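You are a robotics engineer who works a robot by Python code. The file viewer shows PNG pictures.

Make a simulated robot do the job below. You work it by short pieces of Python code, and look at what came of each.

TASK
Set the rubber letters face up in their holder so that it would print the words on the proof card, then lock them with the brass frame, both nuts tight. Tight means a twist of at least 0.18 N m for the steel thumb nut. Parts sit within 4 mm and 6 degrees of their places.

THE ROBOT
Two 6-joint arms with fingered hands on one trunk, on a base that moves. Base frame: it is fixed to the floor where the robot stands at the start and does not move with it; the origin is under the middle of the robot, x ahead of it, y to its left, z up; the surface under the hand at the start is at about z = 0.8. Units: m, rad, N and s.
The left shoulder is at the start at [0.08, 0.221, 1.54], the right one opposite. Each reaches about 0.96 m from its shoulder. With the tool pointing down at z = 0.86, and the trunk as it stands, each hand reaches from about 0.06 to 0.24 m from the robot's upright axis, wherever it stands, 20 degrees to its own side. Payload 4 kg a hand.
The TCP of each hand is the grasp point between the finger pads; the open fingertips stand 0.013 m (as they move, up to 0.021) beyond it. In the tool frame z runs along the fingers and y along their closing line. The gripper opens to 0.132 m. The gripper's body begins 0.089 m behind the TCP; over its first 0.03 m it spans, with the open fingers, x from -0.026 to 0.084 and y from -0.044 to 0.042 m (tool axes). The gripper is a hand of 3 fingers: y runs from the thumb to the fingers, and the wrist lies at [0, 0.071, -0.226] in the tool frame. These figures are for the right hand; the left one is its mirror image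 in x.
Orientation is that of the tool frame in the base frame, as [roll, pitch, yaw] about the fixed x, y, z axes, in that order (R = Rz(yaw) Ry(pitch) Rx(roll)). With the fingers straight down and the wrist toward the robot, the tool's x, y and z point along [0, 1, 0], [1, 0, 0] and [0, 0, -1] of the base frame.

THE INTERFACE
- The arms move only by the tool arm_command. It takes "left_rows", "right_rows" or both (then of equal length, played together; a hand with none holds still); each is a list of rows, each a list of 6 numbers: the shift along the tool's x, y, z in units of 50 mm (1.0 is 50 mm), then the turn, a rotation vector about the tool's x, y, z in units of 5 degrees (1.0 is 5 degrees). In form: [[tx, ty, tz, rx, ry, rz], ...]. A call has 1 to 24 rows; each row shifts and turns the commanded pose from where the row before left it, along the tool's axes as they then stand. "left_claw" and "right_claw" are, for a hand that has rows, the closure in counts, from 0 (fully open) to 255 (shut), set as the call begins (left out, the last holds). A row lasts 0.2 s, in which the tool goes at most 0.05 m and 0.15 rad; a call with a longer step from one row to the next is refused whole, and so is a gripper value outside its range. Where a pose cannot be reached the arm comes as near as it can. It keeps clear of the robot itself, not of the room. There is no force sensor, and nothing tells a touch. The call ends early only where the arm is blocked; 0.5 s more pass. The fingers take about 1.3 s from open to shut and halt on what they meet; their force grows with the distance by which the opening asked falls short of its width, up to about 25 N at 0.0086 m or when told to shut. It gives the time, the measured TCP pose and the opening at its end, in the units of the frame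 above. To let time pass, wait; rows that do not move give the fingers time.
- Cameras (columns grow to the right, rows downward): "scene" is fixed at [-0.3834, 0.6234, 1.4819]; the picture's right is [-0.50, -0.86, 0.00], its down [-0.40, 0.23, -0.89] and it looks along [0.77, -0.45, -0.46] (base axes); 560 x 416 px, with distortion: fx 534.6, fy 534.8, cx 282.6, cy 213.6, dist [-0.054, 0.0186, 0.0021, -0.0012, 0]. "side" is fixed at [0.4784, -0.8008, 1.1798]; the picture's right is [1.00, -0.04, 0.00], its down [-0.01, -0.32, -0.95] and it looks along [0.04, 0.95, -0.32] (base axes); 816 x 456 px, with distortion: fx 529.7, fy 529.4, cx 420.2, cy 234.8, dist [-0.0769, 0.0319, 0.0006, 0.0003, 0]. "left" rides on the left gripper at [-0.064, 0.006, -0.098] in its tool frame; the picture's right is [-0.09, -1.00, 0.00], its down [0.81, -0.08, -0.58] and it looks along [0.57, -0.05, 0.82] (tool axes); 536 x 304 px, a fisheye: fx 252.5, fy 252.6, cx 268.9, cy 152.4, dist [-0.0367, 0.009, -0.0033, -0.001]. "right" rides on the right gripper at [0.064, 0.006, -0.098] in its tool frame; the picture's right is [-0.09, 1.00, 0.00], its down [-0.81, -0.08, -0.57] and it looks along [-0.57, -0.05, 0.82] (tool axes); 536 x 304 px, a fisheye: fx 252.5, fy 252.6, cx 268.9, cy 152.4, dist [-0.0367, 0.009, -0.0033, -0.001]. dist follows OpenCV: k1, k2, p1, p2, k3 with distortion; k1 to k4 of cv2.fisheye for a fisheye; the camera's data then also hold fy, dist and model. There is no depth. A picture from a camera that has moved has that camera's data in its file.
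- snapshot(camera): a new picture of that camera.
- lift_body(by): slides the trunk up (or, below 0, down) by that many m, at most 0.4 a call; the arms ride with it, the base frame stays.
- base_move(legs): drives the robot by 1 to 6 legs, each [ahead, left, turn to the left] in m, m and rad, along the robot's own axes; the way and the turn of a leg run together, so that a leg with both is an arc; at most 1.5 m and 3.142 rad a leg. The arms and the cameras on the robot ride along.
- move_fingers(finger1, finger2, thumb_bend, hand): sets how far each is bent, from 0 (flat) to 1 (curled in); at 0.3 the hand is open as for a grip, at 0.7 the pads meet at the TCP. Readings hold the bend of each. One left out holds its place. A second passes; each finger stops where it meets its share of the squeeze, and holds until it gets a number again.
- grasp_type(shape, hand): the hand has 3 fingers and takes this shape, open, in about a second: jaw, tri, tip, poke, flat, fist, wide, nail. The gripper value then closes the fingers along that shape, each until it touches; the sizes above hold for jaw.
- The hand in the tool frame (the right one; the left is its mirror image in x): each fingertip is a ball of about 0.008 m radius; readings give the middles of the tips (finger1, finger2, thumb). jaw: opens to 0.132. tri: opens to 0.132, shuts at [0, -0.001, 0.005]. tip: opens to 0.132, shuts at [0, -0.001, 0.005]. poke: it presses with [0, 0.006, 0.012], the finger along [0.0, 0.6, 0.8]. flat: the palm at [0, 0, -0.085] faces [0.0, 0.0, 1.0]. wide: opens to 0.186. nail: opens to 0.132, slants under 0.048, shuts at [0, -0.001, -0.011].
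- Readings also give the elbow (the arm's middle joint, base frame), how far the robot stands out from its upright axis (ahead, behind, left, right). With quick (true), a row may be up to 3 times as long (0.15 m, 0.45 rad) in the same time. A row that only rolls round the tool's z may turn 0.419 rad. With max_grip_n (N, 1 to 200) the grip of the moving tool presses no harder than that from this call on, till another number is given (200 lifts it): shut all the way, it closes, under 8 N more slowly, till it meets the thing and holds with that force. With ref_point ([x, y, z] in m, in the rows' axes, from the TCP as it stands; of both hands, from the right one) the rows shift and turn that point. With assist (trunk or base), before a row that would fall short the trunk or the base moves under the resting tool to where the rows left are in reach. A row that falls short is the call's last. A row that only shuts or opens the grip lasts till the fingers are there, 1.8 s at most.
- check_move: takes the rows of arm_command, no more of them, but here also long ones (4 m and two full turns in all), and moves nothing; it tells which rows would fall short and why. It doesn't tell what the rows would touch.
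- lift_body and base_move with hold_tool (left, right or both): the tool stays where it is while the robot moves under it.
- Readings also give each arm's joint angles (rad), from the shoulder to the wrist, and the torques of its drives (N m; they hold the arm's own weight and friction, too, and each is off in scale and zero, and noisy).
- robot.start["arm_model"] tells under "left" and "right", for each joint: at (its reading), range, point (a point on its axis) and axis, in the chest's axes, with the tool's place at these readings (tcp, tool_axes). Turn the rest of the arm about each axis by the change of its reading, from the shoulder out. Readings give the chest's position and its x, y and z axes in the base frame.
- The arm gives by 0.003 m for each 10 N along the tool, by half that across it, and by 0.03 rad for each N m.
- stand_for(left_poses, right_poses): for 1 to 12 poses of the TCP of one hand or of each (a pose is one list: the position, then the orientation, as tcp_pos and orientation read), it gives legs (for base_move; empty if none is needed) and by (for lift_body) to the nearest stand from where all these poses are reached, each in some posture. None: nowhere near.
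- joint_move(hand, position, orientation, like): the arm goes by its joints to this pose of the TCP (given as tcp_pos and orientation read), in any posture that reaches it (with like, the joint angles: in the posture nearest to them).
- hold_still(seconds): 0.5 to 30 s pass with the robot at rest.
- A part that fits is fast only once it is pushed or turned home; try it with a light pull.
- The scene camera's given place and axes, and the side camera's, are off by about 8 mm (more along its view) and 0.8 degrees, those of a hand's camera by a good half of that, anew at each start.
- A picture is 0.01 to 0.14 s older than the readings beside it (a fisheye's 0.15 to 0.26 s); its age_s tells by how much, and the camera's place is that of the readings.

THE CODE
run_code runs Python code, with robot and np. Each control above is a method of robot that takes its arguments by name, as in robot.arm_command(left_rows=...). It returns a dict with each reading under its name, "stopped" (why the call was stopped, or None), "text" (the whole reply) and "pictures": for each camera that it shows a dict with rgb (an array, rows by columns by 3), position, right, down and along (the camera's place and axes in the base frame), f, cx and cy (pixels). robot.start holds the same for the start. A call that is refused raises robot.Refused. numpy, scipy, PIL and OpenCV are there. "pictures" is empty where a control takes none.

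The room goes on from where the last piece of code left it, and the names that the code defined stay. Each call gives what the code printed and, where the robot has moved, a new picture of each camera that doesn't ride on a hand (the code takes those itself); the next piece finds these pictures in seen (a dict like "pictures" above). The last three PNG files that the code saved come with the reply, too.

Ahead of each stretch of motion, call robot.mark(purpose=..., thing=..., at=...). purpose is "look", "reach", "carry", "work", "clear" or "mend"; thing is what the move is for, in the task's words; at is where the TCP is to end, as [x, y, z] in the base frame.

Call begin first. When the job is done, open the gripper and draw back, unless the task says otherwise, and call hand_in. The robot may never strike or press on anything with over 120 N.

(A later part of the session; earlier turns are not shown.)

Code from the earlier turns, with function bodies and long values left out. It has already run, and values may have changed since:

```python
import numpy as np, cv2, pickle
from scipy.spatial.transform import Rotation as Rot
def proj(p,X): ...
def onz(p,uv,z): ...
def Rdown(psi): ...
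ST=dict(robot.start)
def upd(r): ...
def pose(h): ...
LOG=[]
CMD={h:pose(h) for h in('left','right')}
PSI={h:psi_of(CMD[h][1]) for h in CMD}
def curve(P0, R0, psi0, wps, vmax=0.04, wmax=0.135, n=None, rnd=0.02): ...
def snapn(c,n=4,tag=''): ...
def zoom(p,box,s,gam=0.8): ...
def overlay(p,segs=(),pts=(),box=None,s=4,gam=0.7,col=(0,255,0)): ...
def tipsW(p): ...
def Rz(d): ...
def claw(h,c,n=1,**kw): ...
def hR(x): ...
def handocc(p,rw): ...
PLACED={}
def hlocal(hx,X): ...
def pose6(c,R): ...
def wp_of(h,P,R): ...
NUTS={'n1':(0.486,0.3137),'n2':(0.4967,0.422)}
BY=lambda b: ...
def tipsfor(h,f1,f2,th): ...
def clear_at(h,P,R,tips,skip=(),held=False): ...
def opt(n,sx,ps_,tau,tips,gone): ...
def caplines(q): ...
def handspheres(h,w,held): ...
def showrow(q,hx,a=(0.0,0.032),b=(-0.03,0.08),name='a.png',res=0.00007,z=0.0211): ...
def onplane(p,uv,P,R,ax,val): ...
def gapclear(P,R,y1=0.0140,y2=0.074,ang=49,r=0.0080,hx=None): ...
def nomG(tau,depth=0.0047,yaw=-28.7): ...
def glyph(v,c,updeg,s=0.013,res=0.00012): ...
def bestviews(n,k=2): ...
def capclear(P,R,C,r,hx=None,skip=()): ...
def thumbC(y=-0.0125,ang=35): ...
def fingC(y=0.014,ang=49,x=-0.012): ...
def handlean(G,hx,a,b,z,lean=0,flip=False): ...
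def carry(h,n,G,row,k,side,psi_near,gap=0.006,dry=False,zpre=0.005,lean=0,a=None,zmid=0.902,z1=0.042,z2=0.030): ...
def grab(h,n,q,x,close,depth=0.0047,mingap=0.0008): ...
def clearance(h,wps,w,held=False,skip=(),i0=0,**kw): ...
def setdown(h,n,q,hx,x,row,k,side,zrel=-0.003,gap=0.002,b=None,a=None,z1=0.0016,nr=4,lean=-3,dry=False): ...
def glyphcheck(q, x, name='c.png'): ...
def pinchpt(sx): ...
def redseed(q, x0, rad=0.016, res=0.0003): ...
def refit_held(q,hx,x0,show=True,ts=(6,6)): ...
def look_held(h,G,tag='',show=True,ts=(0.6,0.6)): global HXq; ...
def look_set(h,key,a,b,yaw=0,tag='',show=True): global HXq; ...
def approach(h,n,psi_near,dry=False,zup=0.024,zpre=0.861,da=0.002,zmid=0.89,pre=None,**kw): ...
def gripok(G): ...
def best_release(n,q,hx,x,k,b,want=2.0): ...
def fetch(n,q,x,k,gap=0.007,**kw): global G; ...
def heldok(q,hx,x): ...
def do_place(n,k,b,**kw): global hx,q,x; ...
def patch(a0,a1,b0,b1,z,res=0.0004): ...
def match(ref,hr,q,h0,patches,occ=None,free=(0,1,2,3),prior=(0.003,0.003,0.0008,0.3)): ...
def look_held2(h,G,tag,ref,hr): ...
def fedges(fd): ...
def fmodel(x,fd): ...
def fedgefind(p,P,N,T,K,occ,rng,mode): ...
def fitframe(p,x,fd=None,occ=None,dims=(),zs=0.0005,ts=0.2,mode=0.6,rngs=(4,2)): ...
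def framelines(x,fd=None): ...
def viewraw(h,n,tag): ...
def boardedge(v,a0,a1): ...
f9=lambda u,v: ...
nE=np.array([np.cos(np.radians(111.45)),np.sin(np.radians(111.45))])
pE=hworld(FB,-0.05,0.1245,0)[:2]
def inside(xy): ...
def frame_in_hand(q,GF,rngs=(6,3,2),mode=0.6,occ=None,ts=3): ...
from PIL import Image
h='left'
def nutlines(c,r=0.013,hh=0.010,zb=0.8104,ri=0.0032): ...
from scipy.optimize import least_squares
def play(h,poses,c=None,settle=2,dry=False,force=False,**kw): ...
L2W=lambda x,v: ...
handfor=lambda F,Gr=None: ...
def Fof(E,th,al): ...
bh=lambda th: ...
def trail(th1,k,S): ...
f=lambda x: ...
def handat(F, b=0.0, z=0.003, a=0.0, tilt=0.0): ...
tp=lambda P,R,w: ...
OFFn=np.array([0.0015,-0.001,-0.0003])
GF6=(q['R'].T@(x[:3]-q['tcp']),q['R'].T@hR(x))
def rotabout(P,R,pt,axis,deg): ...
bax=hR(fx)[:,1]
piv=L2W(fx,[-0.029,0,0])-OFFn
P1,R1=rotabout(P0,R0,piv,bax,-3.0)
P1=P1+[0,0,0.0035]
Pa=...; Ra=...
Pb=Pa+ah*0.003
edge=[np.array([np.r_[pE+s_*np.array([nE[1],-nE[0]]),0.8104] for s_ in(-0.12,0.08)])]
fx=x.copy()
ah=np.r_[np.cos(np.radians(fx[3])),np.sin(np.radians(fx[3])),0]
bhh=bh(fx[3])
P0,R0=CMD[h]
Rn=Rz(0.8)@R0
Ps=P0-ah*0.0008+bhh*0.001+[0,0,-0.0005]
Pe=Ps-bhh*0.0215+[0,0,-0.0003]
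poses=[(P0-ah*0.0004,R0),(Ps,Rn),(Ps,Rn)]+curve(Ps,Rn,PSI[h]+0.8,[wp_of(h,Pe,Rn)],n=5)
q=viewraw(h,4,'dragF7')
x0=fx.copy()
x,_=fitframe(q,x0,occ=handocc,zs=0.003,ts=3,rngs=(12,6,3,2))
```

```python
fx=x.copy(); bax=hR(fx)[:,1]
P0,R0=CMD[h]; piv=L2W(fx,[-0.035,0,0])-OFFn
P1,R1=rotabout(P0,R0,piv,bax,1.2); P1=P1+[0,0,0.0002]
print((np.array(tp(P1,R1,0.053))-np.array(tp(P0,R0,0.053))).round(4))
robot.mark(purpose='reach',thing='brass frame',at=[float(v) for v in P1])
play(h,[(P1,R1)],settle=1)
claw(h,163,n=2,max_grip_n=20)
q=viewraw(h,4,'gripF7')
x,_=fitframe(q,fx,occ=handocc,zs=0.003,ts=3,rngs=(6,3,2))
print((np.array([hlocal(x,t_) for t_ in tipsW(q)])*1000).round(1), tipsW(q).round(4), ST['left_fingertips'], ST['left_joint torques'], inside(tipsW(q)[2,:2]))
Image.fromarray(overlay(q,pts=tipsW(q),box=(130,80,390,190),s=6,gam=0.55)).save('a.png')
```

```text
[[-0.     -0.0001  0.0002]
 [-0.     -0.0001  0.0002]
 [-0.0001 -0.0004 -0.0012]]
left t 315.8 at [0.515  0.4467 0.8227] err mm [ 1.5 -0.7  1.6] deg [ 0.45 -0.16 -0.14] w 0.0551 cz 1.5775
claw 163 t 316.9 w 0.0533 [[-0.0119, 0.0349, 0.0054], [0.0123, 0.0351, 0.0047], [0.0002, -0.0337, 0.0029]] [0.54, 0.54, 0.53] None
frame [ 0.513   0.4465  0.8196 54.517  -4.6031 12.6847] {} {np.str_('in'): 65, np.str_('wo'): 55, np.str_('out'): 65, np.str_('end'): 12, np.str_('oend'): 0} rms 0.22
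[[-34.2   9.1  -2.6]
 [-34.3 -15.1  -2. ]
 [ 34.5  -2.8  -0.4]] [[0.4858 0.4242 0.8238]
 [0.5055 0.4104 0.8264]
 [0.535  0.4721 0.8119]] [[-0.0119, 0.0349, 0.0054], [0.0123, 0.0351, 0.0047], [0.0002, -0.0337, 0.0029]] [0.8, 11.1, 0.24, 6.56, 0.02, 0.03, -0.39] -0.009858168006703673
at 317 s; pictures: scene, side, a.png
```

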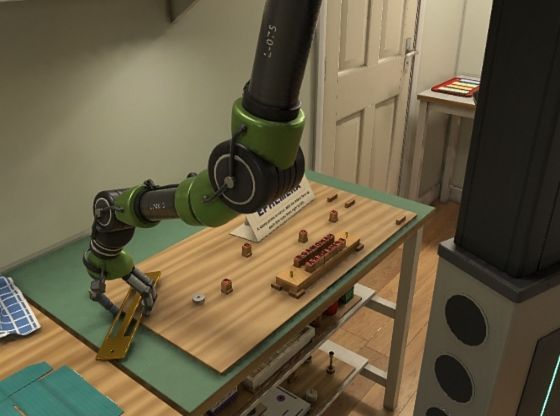

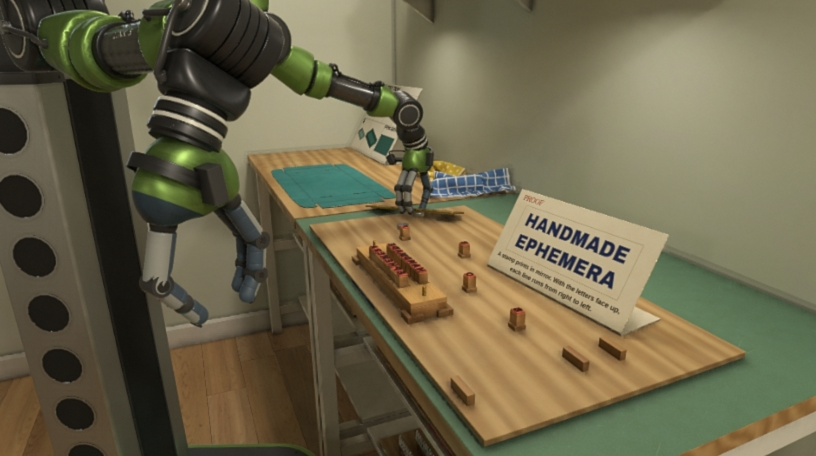

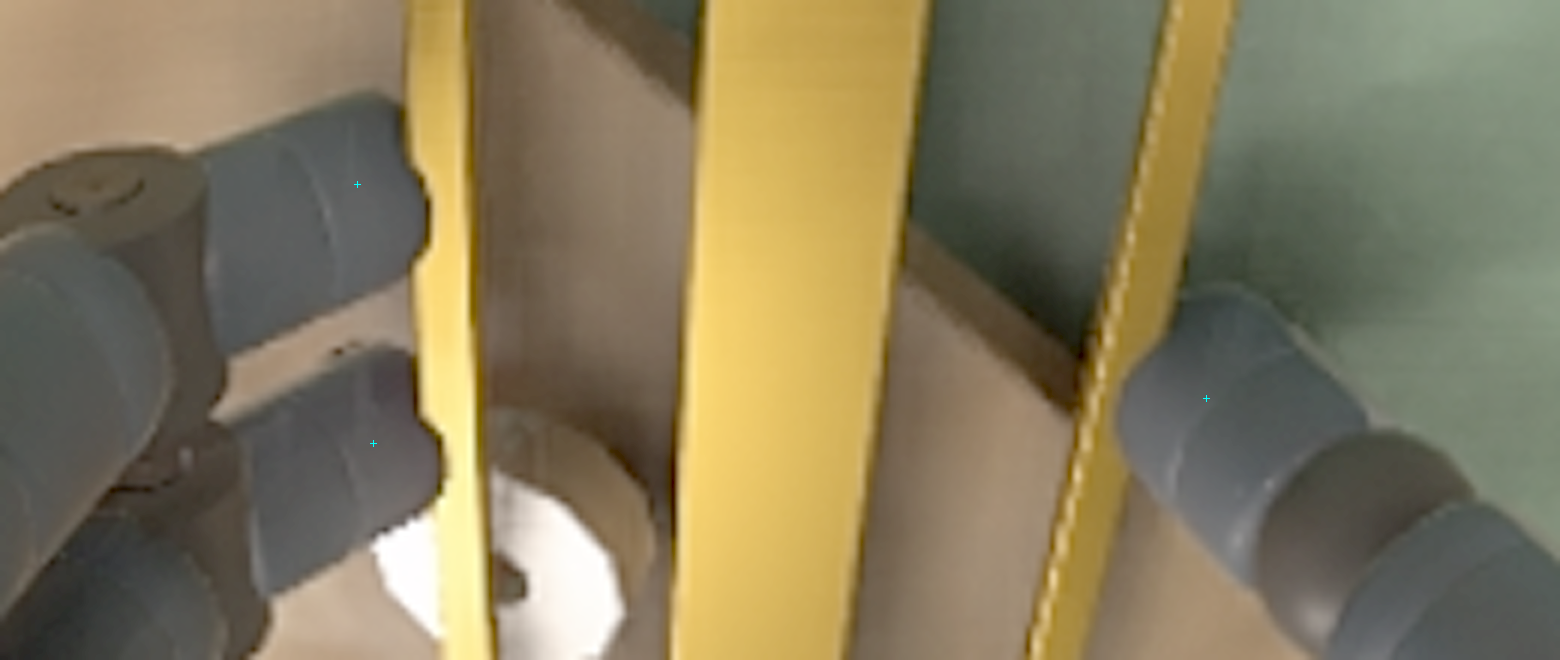

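```python
GF7=(q['R'].T@(x[:3]-q['tcp']),q['R'].T@hR(x)); fx=x.copy(); print((GF7[0]*1000).round(2),np.degrees(Rot.from_matrix(GF7[1]@Rdown(-180)).as_rotvec()).round(2))
P0,R0=CMD[h]; bax=hR(fx)[:,1]; piv=L2W(fx,[-0.029,0,0])-OFFn
P1,R1=rotabout(P0,R0,piv,bax,-3.0); P1=P1+[0,0,0.006]
robot.mark(purpose='carry',thing='brass frame',at=[float(v) for v in P1])
play(h,curve(P0,R0,PSI[h],[wp_of(h,P1,R1)],n=4),settle=3)
q=viewraw(h,4,'liftF7')
x,GF8=frame_in_hand(q,GF7,rngs=(10,6,3,2))
print(ST['left_fingertips'], ST['left_joint torques'])
for s1 in(-1,1):
    for s2 in(-1,1): print(s1,s2,L2W(x,[s1*0.029,s2*0.127,-0.0032]).round(4))
Image.fromarray(overlay(q,framelines(x),pts=tipsW(q),s=3)).save('a.png')
```

```text
[-2.72  0.78  2.62] [0.2  0.23 0.19]
left t 318.5 at [0.5144 0.4466 0.8282] err mm [ 0.8 -1.1 -0.4] deg [-0.09  0.29 -0.03] w 0.0526 cz 1.5771
frame [ 0.5121  0.4471  0.8246 54.4947 -5.2134 10.865 ] {} {np.str_('in'): 65, np.str_('wo'): 54, np.str_('out'): 65, np.str_('end'): 12, np.str_('oend'): 0} rms 0.20
in hand [-2.46  0.22  3.56] [-0.39  1.01  0.37] tips [[-33.7, 9.9, -1.2], [-33.2, -14.2, -2.2], [35.3, -2.0, -0.0]]
[[-0.0126, 0.0339, 0.0047], [0.0116, 0.0335, 0.0053], [-0.0002, -0.0351, 0.0038]] [2.02, 12.61, 0.2, 8.19, -0.19, 0.1, -0.44]
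-1 -1 [0.5988 0.3509 0.8384]
-1 1 [0.3916 0.496  0.8154]
1 -1 [0.6323 0.397  0.8275]
1 1 [0.4251 0.5421 0.8045]
at 318 s; pictures: scene, side, a.png
```

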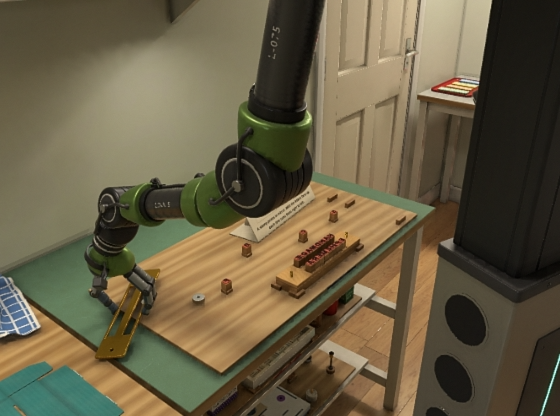

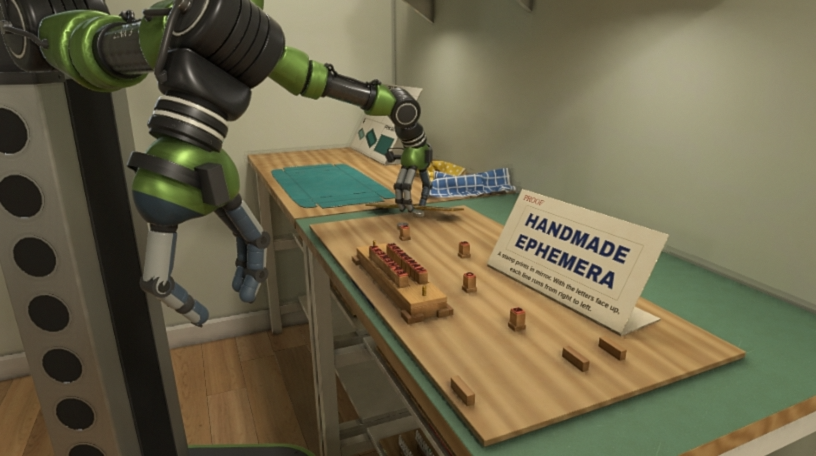

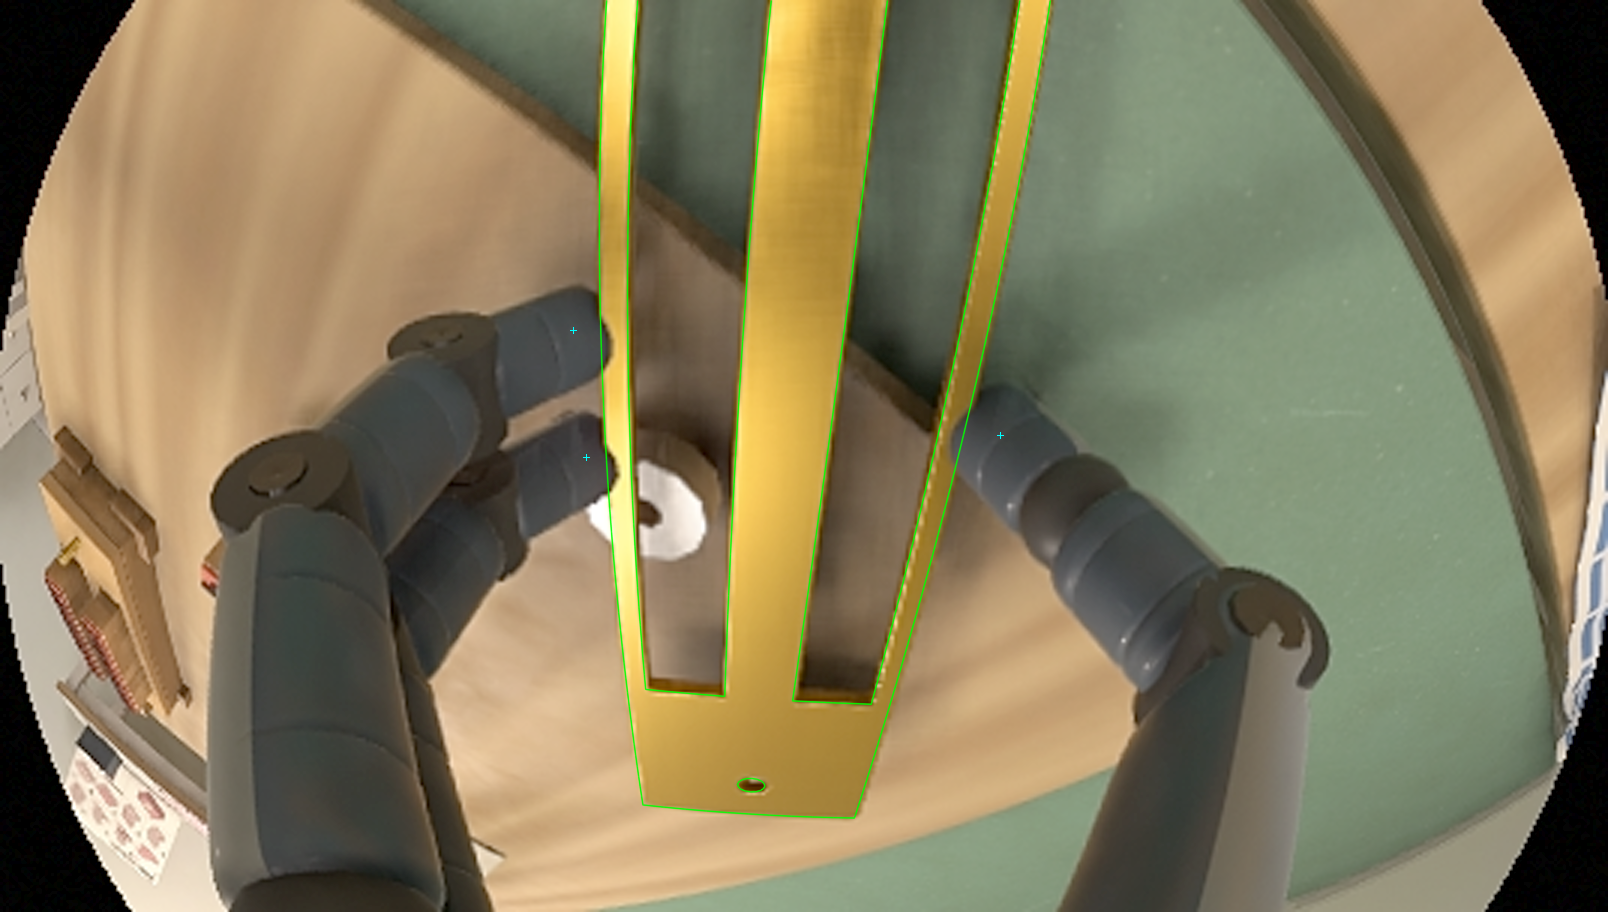

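```python
n2=onz(q,np.array([(648+.5)/3-.5,(513+.5)/3-.5]),0.8226); print(n2,hlocal(x,n2)); NUTS['n2']=tuple(n2[:2].round(4))
OFFn=np.array([0.001,-0.0012,0.0])
def hand_for(F,GF):
    R=hR(F)@GF[1].T; return F[:3]-R@GF[0]-OFFn,R
Ft=np.r_[n2[:2],0.835,48,0,0]
P1,R1=hand_for(Ft,GF8)
poses=curve(*CMD[h],PSI[h],[wp_of(h,P1,R1)],n=7)
poses=[(P+[0,0,0.003*np.sin(np.pi*(i+1)/7)],R) for i,(P,R) in enumerate(poses)]
for P,R in poses:
    F=pose6(P+OFFn+R@GF8[0],R@GF8[1]); print(hlocal(F,n2).round(4),[round(L2W(F,[s1*0.029,s2*0.127,-0.0032])[2],4) for s1 in(-1,1) for s2 in(-1,1)])
print(play(h,poses,dry=True))
robot.mark(purpose='carry',thing='brass frame',at=[float(v) for v in P1])
play(h,poses,settle=2)
q=viewraw(h,4,'levelF7')
x,GF9=frame_in_hand(q,GF8,rngs=(10,6,3,2))
print(ST['left_fingertips'], ST['left_joint torques'],hlocal(x,n2))
Image.fromarray(overlay(q,framelines(x),pts=tipsW(q),s=3)).save('a.png')
```

```text
[0.52350786 0.40847193 0.8226    ] [-0.02376303 -0.03123292 -0.00947164]
[-0.0212 -0.0285 -0.0107] [np.float64(0.8398), np.float64(0.8178), np.float64(0.8301), np.float64(0.8081)]
[-0.0167 -0.0235 -0.0113] [np.float64(0.8397), np.float64(0.8216), np.float64(0.8316), np.float64(0.8136)]
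[-0.0125 -0.0185 -0.0119] [np.float64(0.839), np.float64(0.825), np.float64(0.8328), np.float64(0.8187)]
[-0.0086 -0.0134 -0.0124] [np.float64(0.8378), np.float64(0.8277), np.float64(0.8333), np.float64(0.8233)]
[-0.0049 -0.0081 -0.0127] [np.float64(0.836), np.float64(0.83), np.float64(0.8333), np.float64(0.8273)]
[-0.0016 -0.0027 -0.0129] [np.float64(0.8337), np.float64(0.8317), np.float64(0.8328), np.float64(0.8308)]
[ 0.      0.     -0.0124] [np.float64(0.8318), np.float64(0.8318), np.float64(0.8318), np.float64(0.8318)]
left rows 9 least margin 0.596 joint 6 row 0 jump 0.06 end [ 0.2   0.    0.    1.26 -0.6  -0.77 -2.18] step mm 7.3 deg 2.3
every row is in reach
left t 320.3 at [0.5257 0.4074 0.8388] err mm [ 1.2 -0.7  0.3] deg [ 0.01 -0.05  0.26] w 0.0525 cz 1.5771
frame [ 0.5236  0.409   0.8352 48.2796 -0.2693 -0.2815] {} {np.str_('in'): 64, np.str_('wo'): 53, np.str_('out'): 65, np.str_('end'): 12, np.str_('oend'): 6} rms 0.12
in hand [-2.52  0.23  3.65] [-0.15  1.25  0.35] tips [[-33.7, 9.9, -0.9], [-33.2, -14.3, -2.0], [35.3, -2.1, -0.1]]
[[-0.0126, 0.0339, 0.0047], [0.0116, 0.0335, 0.0053], [-0.0002, -0.0351, 0.0038]] [1.33, 11.06, -0.08, 8.74, -0.62, 0.22, -0.36] [-0.00050251 -0.00017367 -0.01259207]
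at 320 s; pictures: scene, side, a.png
```

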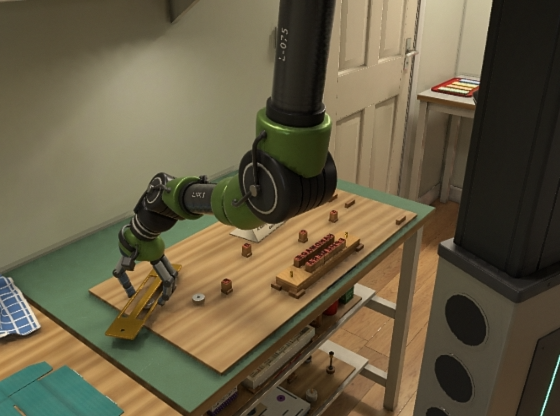

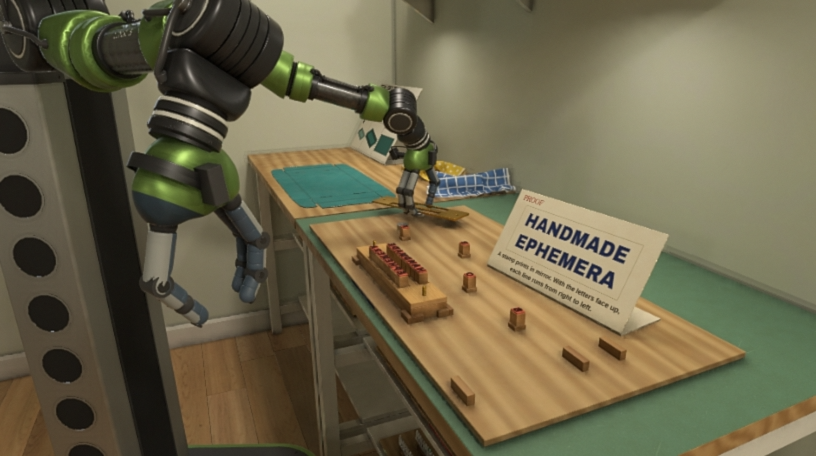

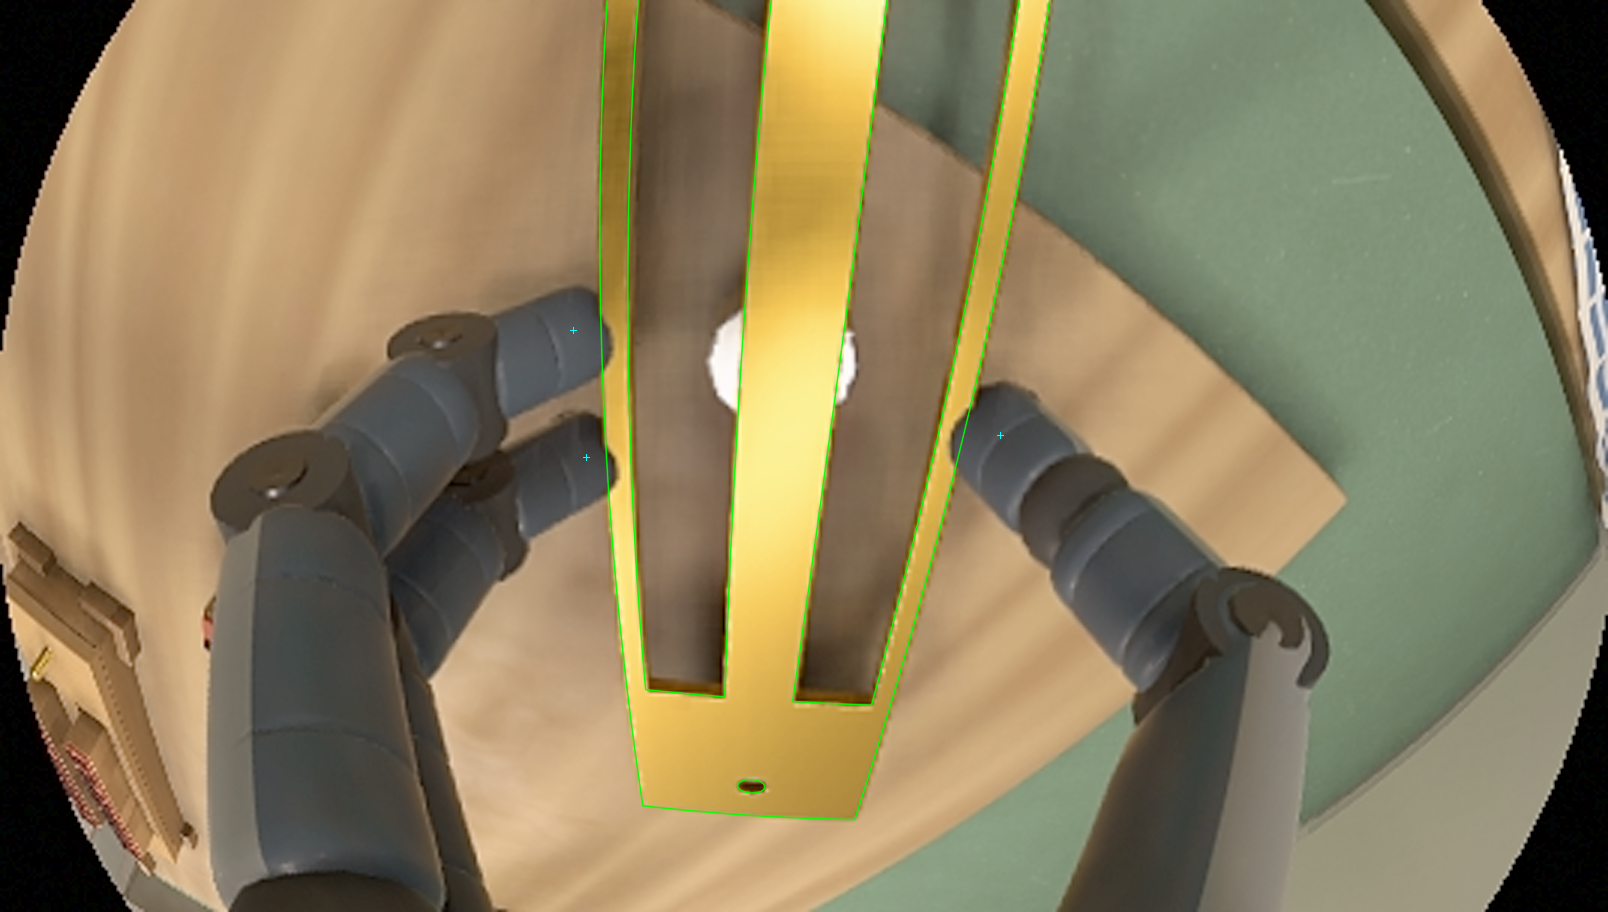

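```python
OFFn=np.array([0.0011,-0.0009,0.0002])
Ft=np.r_[x[:2],0.8226+0.0032-0.0002,x[3],0,0]
P1,R1=hand_for(Ft,GF9)
robot.mark(purpose='mend',thing='brass frame',at=[float(v) for v in P1])
play(h,curve(*CMD[h],PSI[h],[wp_of(h,P1,R1)],n=3),settle=2)
q=viewraw(h,4,'restF7')
x,GF10=frame_in_hand(q,GF9,rngs=(6,3,2))
print(ST['left_fingertips'], ST['left_joint torques'],hlocal(x,n2))
Image.fromarray(overlay(q,framelines(x),pts=tipsW(q),s=2)).save('a.png')
```

```text
left t 321.4 at [0.5266 0.4071 0.8298] err mm [ 2.  -1.2  0.8] deg [ 0.11 -0.3  -0.11] w 0.0525 cz 1.577
frame [ 0.5243  0.4087  0.8266 48.1662  0.0259 -0.3069] {} {np.str_('in'): 65, np.str_('wo'): 54, np.str_('out'): 68, np.str_('end'): 12, np.str_('oend'): 3} rms 0.11
in hand [-2.73  0.3   3.29] [-0.12  1.06  0.34] tips [[-33.7, 9.7, -1.3], [-33.1, -14.5, -2.3], [35.4, -2.3, -0.5]]
[[-0.0126, 0.0339, 0.0047], [0.0116, 0.0335, 0.0053], [-0.0002, -0.0351, 0.0038]] [1.31, 11.48, 0.43, 8.09, -0.57, 0.34, -0.41] [-0.00076634  0.00042899 -0.00395347]
at 321 s; pictures: scene, side, a.png
```

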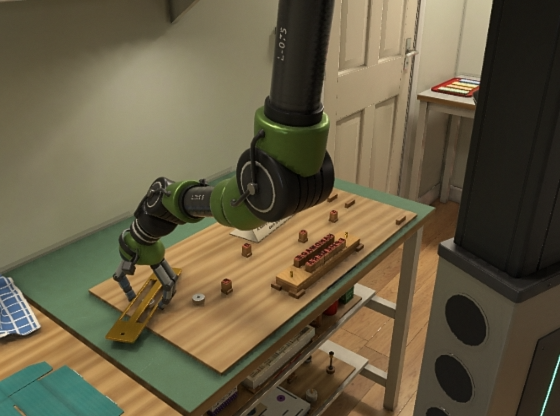

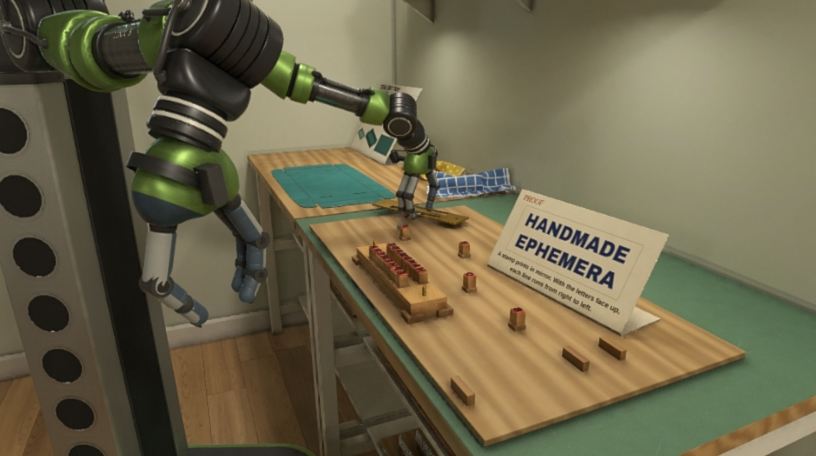

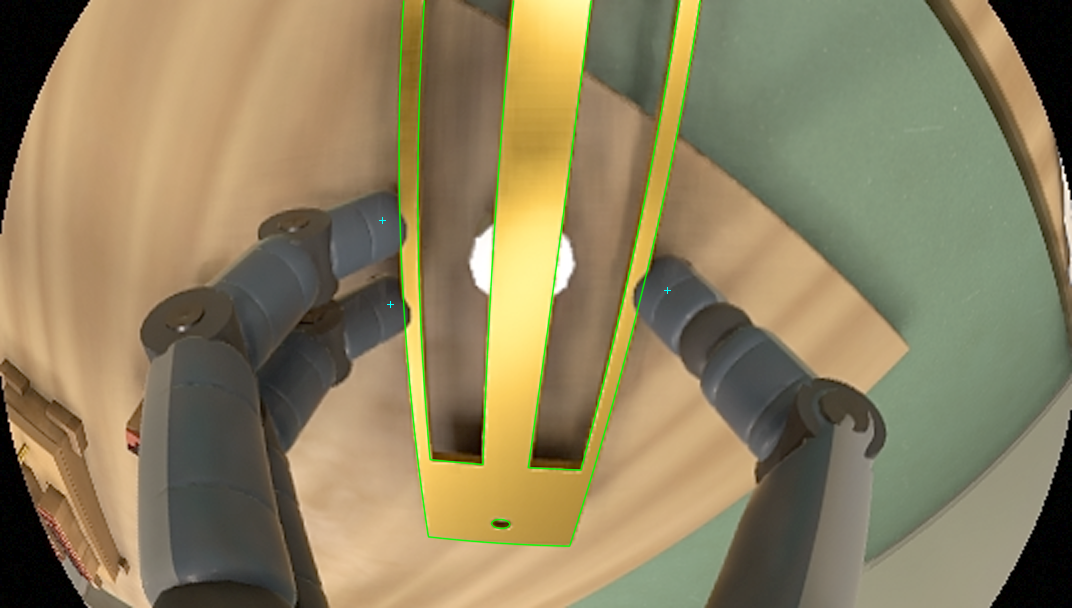

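```python
fx=x.copy(); fx[4:]=0
Pm,Rm=pose(h); OFFn=0.5*(OFFn+(Pm-CMD[h][0]))
Pg,Rg=handat(fx,b=0.0,z=0.0016,tilt=1.5)
print(OFFn,(Pg-OFFn-CMD[h][0]).round(4),np.degrees(Rot.from_matrix(CMD[h][1].T@Rg).as_rotvec()).round(2))
robot.mark(purpose='mend',thing='brass frame',at=[float(v) for v in Pg-OFFn])
play(h,[CMD[h]]+curve(*CMD[h],PSI[h],[wp_of(h,Pg-OFFn,Rg)],n=2),c=139,settle=2)
q=viewraw(h,4,'atF8')
x,_=fitframe(q,fx,occ=handocc,zs=0.003,ts=3,rngs=(6,3,2))
print((np.array([hlocal(x,t_) for t_ in tipsW(q)])*1000).round(1), ST['left_fingertips'], ST['left_joint torques'])
Image.fromarray(overlay(q,framelines(x),pts=tipsW(q),s=2)).save('a.png')
```

```text
[ 0.0015378  -0.00105097  0.00050336] [-0.0018  0.0015 -0.0013] [-1.65  1.24  0.48]
left t 323.0 at [0.5243 0.4079 0.8275] err mm [ 1.5 -1.9 -0.2] deg [ 0.17  0.23 -0.05] w 0.0593 cz 1.5769
frame [ 0.524   0.4088  0.8261 48.3343  0.0149  0.325 ] {} {np.str_('in'): 66, np.str_('wo'): 67, np.str_('out'): 76, np.str_('end'): 12, np.str_('oend'): 4} rms 0.18
[[-39.4  11.5  -3.9]
 [-37.9 -12.   -2.6]
 [ 38.4  -0.5  -3. ]] [[-0.0121, 0.0388, 0.0062], [0.0114, 0.0373, 0.0048], [-0.0004, -0.039, 0.0036]] [1.43, 11.09, -0.09, 7.63, -0.37, 0.05, -0.5]
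at 323 s; pictures: scene, side, a.png
```

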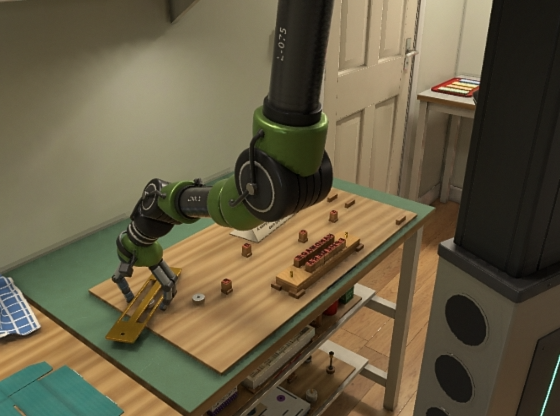

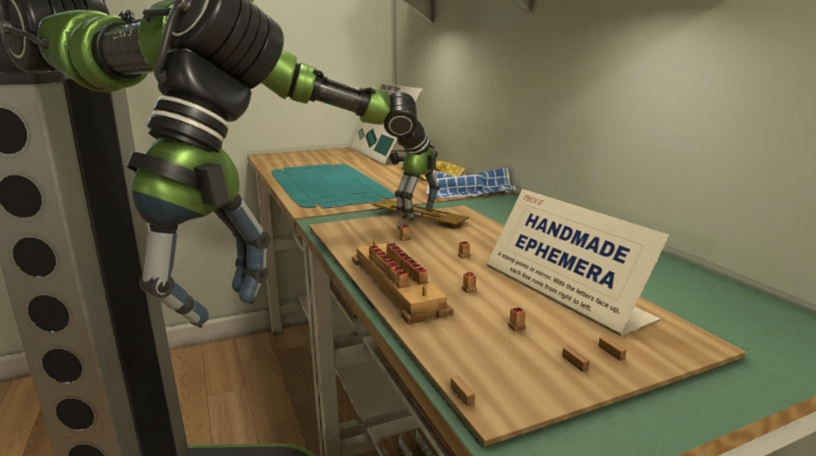

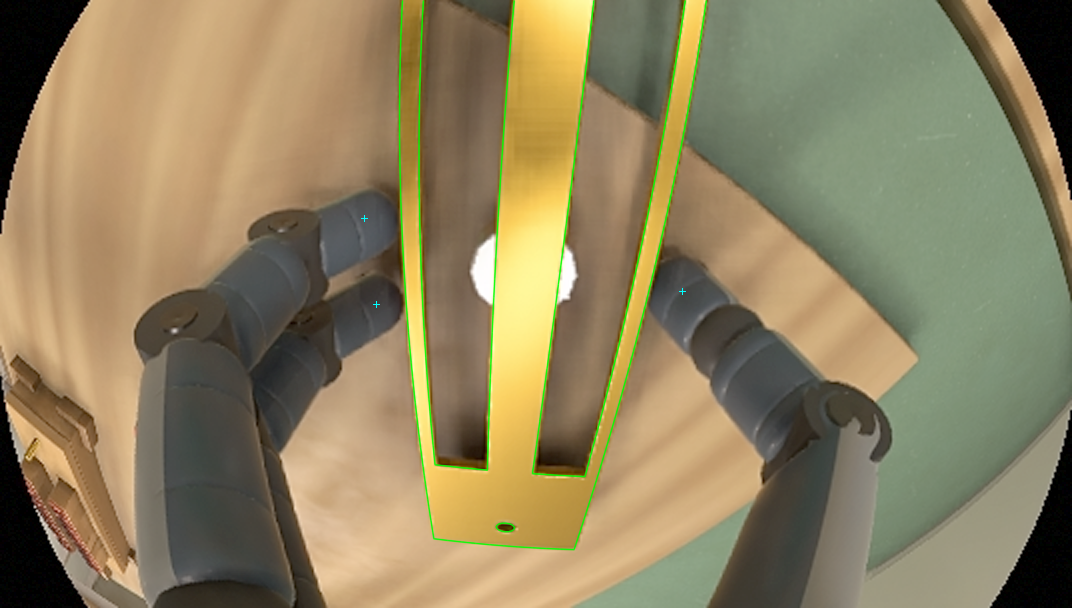

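```python
fx=x.copy()
robot.mark(purpose='reach',thing='brass frame',at=[float(v) for v in CMD[h][0]])
claw(h,163,n=2,max_grip_n=18)
q=viewraw(h,4,'gripF8')
x,_=fitframe(q,fx,occ=handocc,zs=0.003,ts=3,rngs=(6,3,2))
print((np.array([hlocal(x,t_) for t_ in tipsW(q)])*1000).round(1), ST['left_joint torques'])
GFa=(q['R'].T@(x[:3]-q['tcp']),q['R'].T@hR(x)); print((GFa[0]*1000).round(2),np.degrees(Rot.from_matrix(GFa[1]@Rdown(-180)).as_rotvec()).round(2))
Image.fromarray(overlay(q,pts=tipsW(q),box=(130,80,390,190),s=6,gam=0.55)).save('a.png')
print(PLACED)
```

```text
claw 163 t 324.5 w 0.0448 [[-0.0119, 0.0284, 0.0047], [0.0116, 0.0292, 0.0052], [-0.0001, -0.0335, 0.0037]] [0.57, 0.57, 0.56] None
frame [ 0.5189  0.4148  0.8277 46.8572 -1.1411 -6.0099] {} {np.str_('in'): 33, np.str_('wo'): 25, np.str_('out'): 27, np.str_('end'): 1, np.str_('oend'): 0} rms 0.20
[[-29.5   3.1  -1. ]
 [-29.9 -20.4  -2.1]
 [ 32.2  -7.3  -8.5]] [1.41, 10.67, -0.06, 7.57, -0.52, 0.16, -0.41]
[-8.28 -0.62 -0.27] [7.52 1.48 1.26]
{(0, 0): (0.0165, -0.06315, -1.0), (0, 1): (np.float64(0.01672406708328061), np.float64(-0.04491330089155785), np.float64(-0.3831195704900807)), (0, 2): (np.float64(0.01640385252379353), np.float64(-0.027053966992385877), np.float64(0.13284982215301966)), (0, 3): (0.0165, -0.0086, -1), (0, 4): (0.0165, 0.0094, 0), (0, 5): (0.0163, 0.0263, 1.5), (0, 6): (0.0162, 0.0443, 2.5), (0, 7): (0.0162, 0.062, 1.5), (1, 7): (-0.0163, 0.063, 0.5), (1, 6): (-0.0162, 0.0454, 0.5), (1, 5): (-0.0159, 0.0279, 0.5), (1, 4): (-0.0161, 0.0103, 1.0), (1, 3): (-0.0157, -0.0079, 1.0), (1, 2): (-0.0158, -0.0254, 0), (1, 1): (-0.0163, -0.0446, 0.1), (1, 0): (-0.0162, -0.063, 1.5)}
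at 325 s; pictures: scene, side, a.png
```

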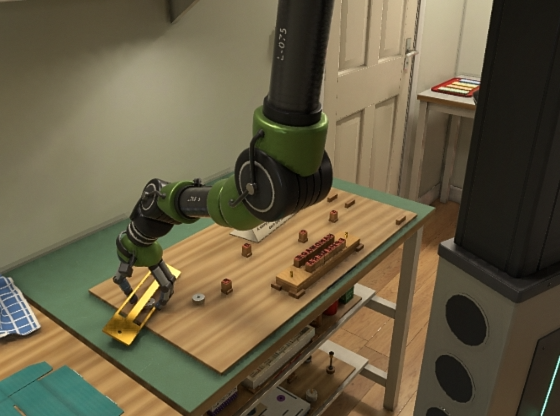

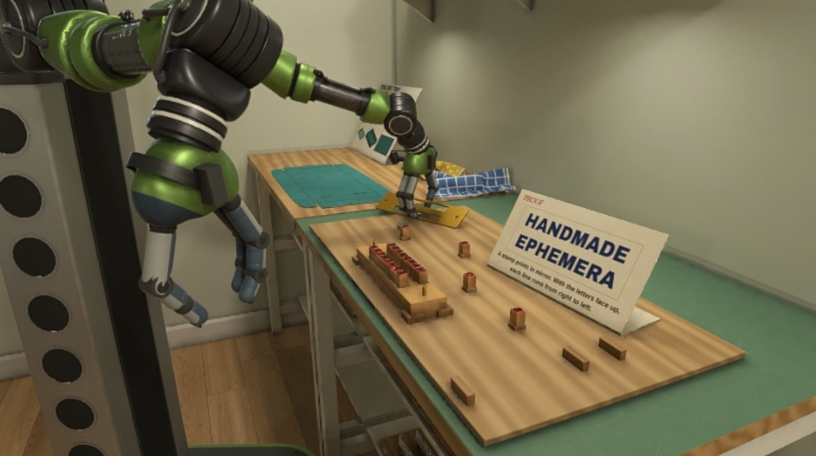

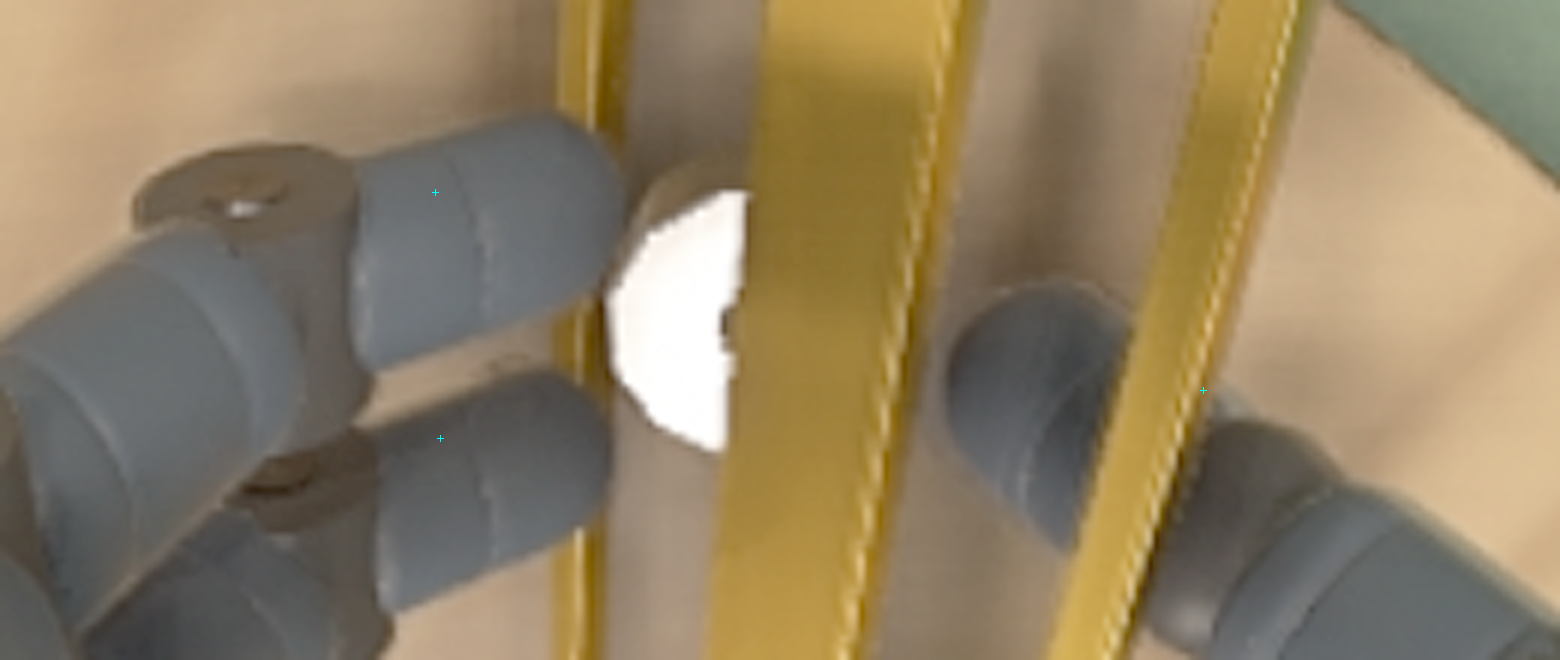

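```python
r=robot.snapshot(camera='left'); print(r['text'][:700]); 
if 'left_fingertips' in r: upd(r)
q=viewraw(h,4,'rolled')
Image.fromarray(overlay(q,pts=tipsW(q),s=3)).save('a.png')
ps=snapn('side',6); Image.fromarray(zoom(ps,(360,170,490,250),10,0.8)).save('b.png')
ps=snapn('scene',6); Image.fromarray(zoom(ps,(90,240,220,360),8,0.8)).save('c.png')
```

```text
taken
at 326 s; pictures: a.png, b.png, c.png
```

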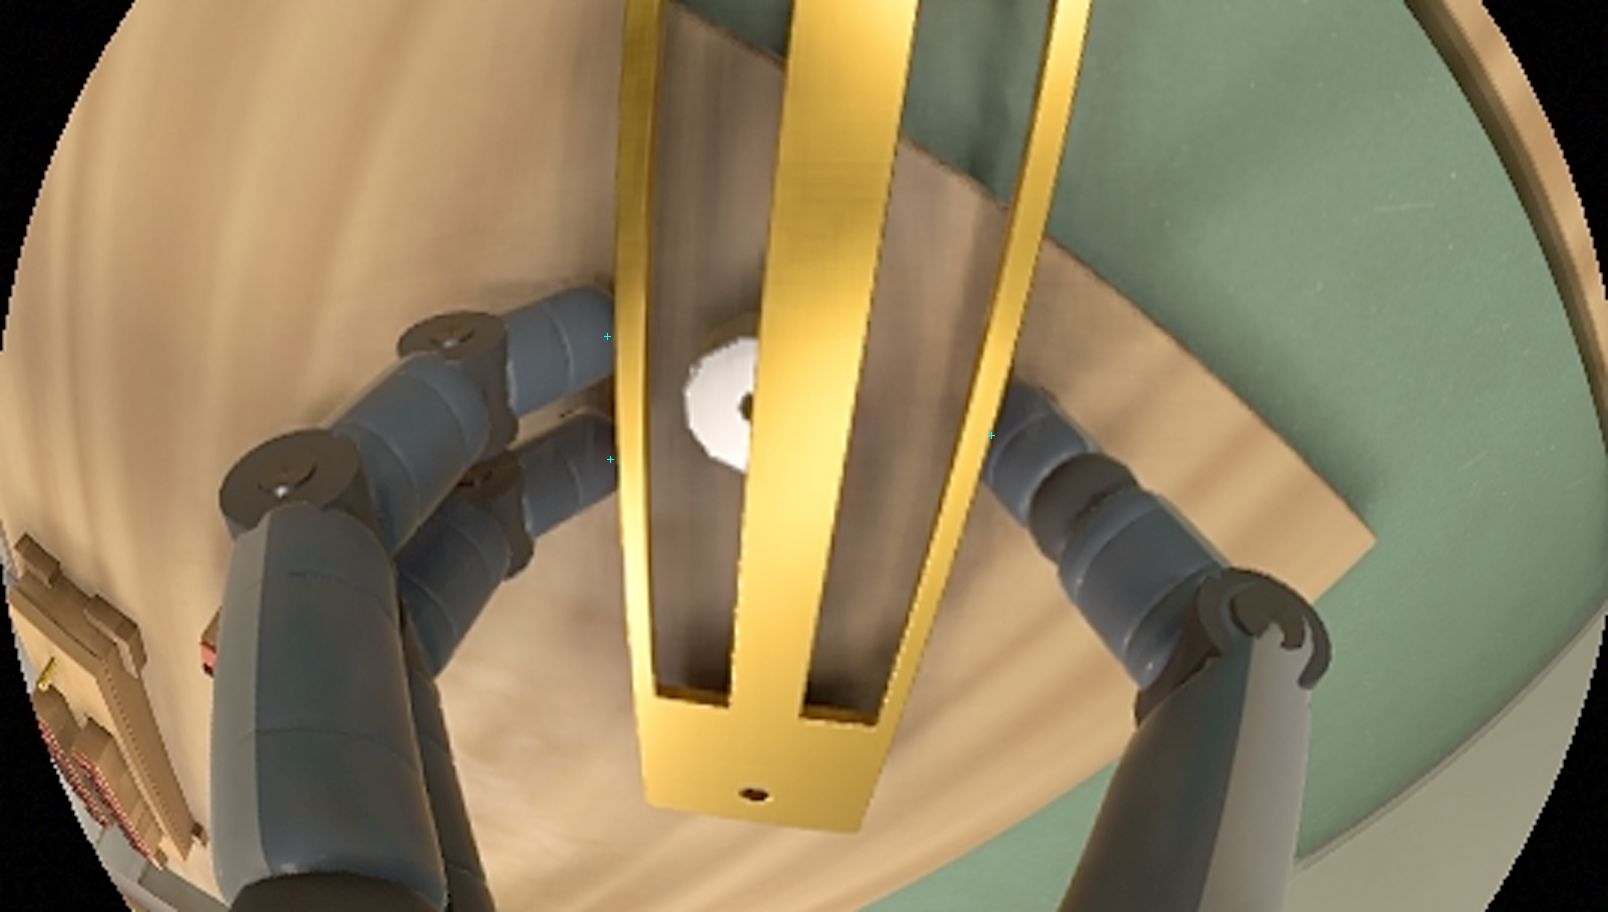

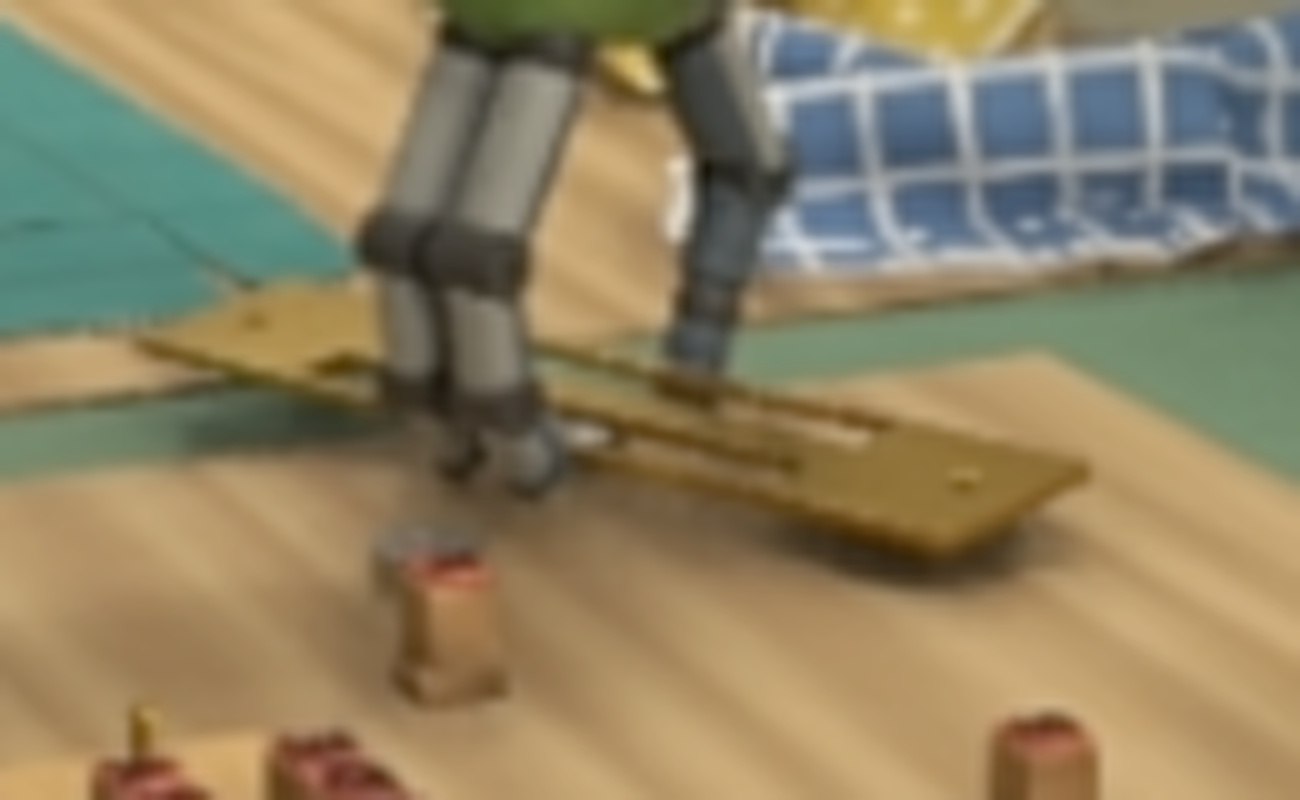

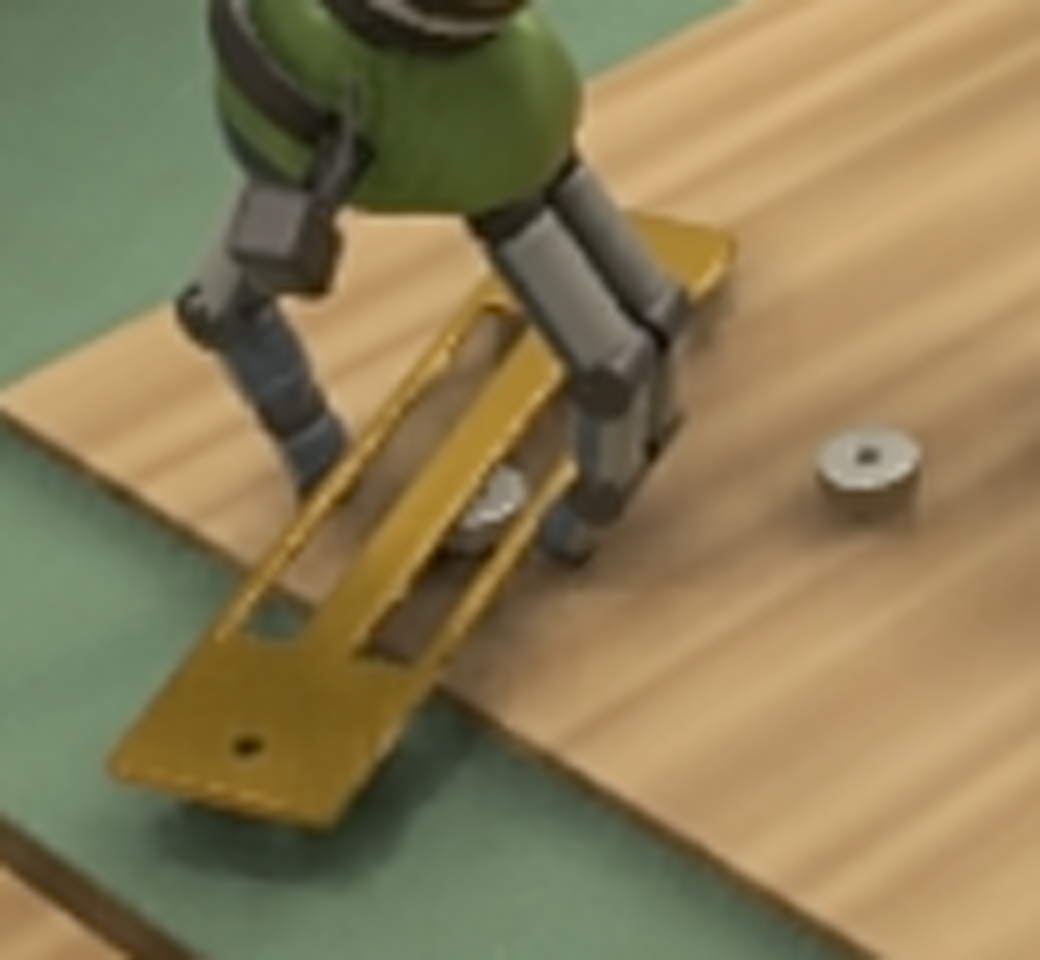

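```python
q=viewraw(h,4,'tray0')
cs={'hole-':(754,794),'w1':(657,690),'w2':(730,697),'w3':(803,705),'w4':(880,712),'far1':(646,803),'far2':(860,833)}
loc={'hole-':(0,-0.111),'w1':(-0.0248,-0.0733),'w2':(-0.0074,-0.0733),'w3':(0.0074,-0.0733),'w4':(0.0248,-0.0733),'far1':(-0.029,-0.127),'far2':(0.029,-0.127)}
cs.update({'w1':(657,697),'w2':(730,708),'w3':(803,716),'w4':(877,725)})
f=lambda x:np.r_[np.concatenate([proj(q,L2W(x,np.r_[loc[k],0]))-((np.array(cs[k])+.5)/3-.5) for k in cs]),(x[2]-0.831)/0.003,(x[4])/3]
r=least_squares(f,[0.524,0.409,0.83,48,0,-5],x_scale=[.01]*3+[3]*3); print(r.x,r.fun.round(1))
x,_=fitframe(q,r.x,occ=None,zs=0.005,ts=5,rngs=(12,8,4,2,2))
print(hlocal(x,n2))
tn=[q['tcp']+q['R']@np.array(t) for t in([-0.012,0.0323,0.005],[0.012,0.0323,0.005],[0,-0.0323,0.004])]
print((np.array([hlocal(x,t_) for t_ in tn])*1000).round(1))
for s1 in(-1,1):
    for s2 in(-1,1): print(s1,s2,L2W(x,[s1*0.029,s2*0.127,-0.0032]).round(4))
Image.fromarray(overlay(q,framelines(x)+nutlines(n2,0.0127,0.012,0.8106),pts=tn,s=3)).save('a.png')
```

```text
[ 0.52533938  0.41194669  0.82891938 46.88396693  0.79761909 -2.55453658] [ 0.6 -0.1 -1.1 -0.5  0.8  0.  -0.9  0.4  0.9  0.2  0.4  0.3 -0.8 -0.4 -0.7  0.3]
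frame [ 0.5261  0.4103  0.8269 46.9771  0.14   -2.9137] {} {np.str_('in'): 66, np.str_('wo'): 67, np.str_('out'): 85, np.str_('end'): 12, np.str_('oend'): 8} rms 0.20
[-0.00331793  0.00061292 -0.00415165]
[[-34.9  11.4  -1.8]
 [-34.4 -12.6  -1.9]
 [ 29.8   0.7  -5.9]]
-1 -1 [0.5993 0.3026 0.8219]
-1 1 [0.4136 0.4759 0.8226]
1 -1 [0.6388 0.345  0.8249]
1 1 [0.4531 0.5183 0.8255]
at 326 s; pictures: a.png
```

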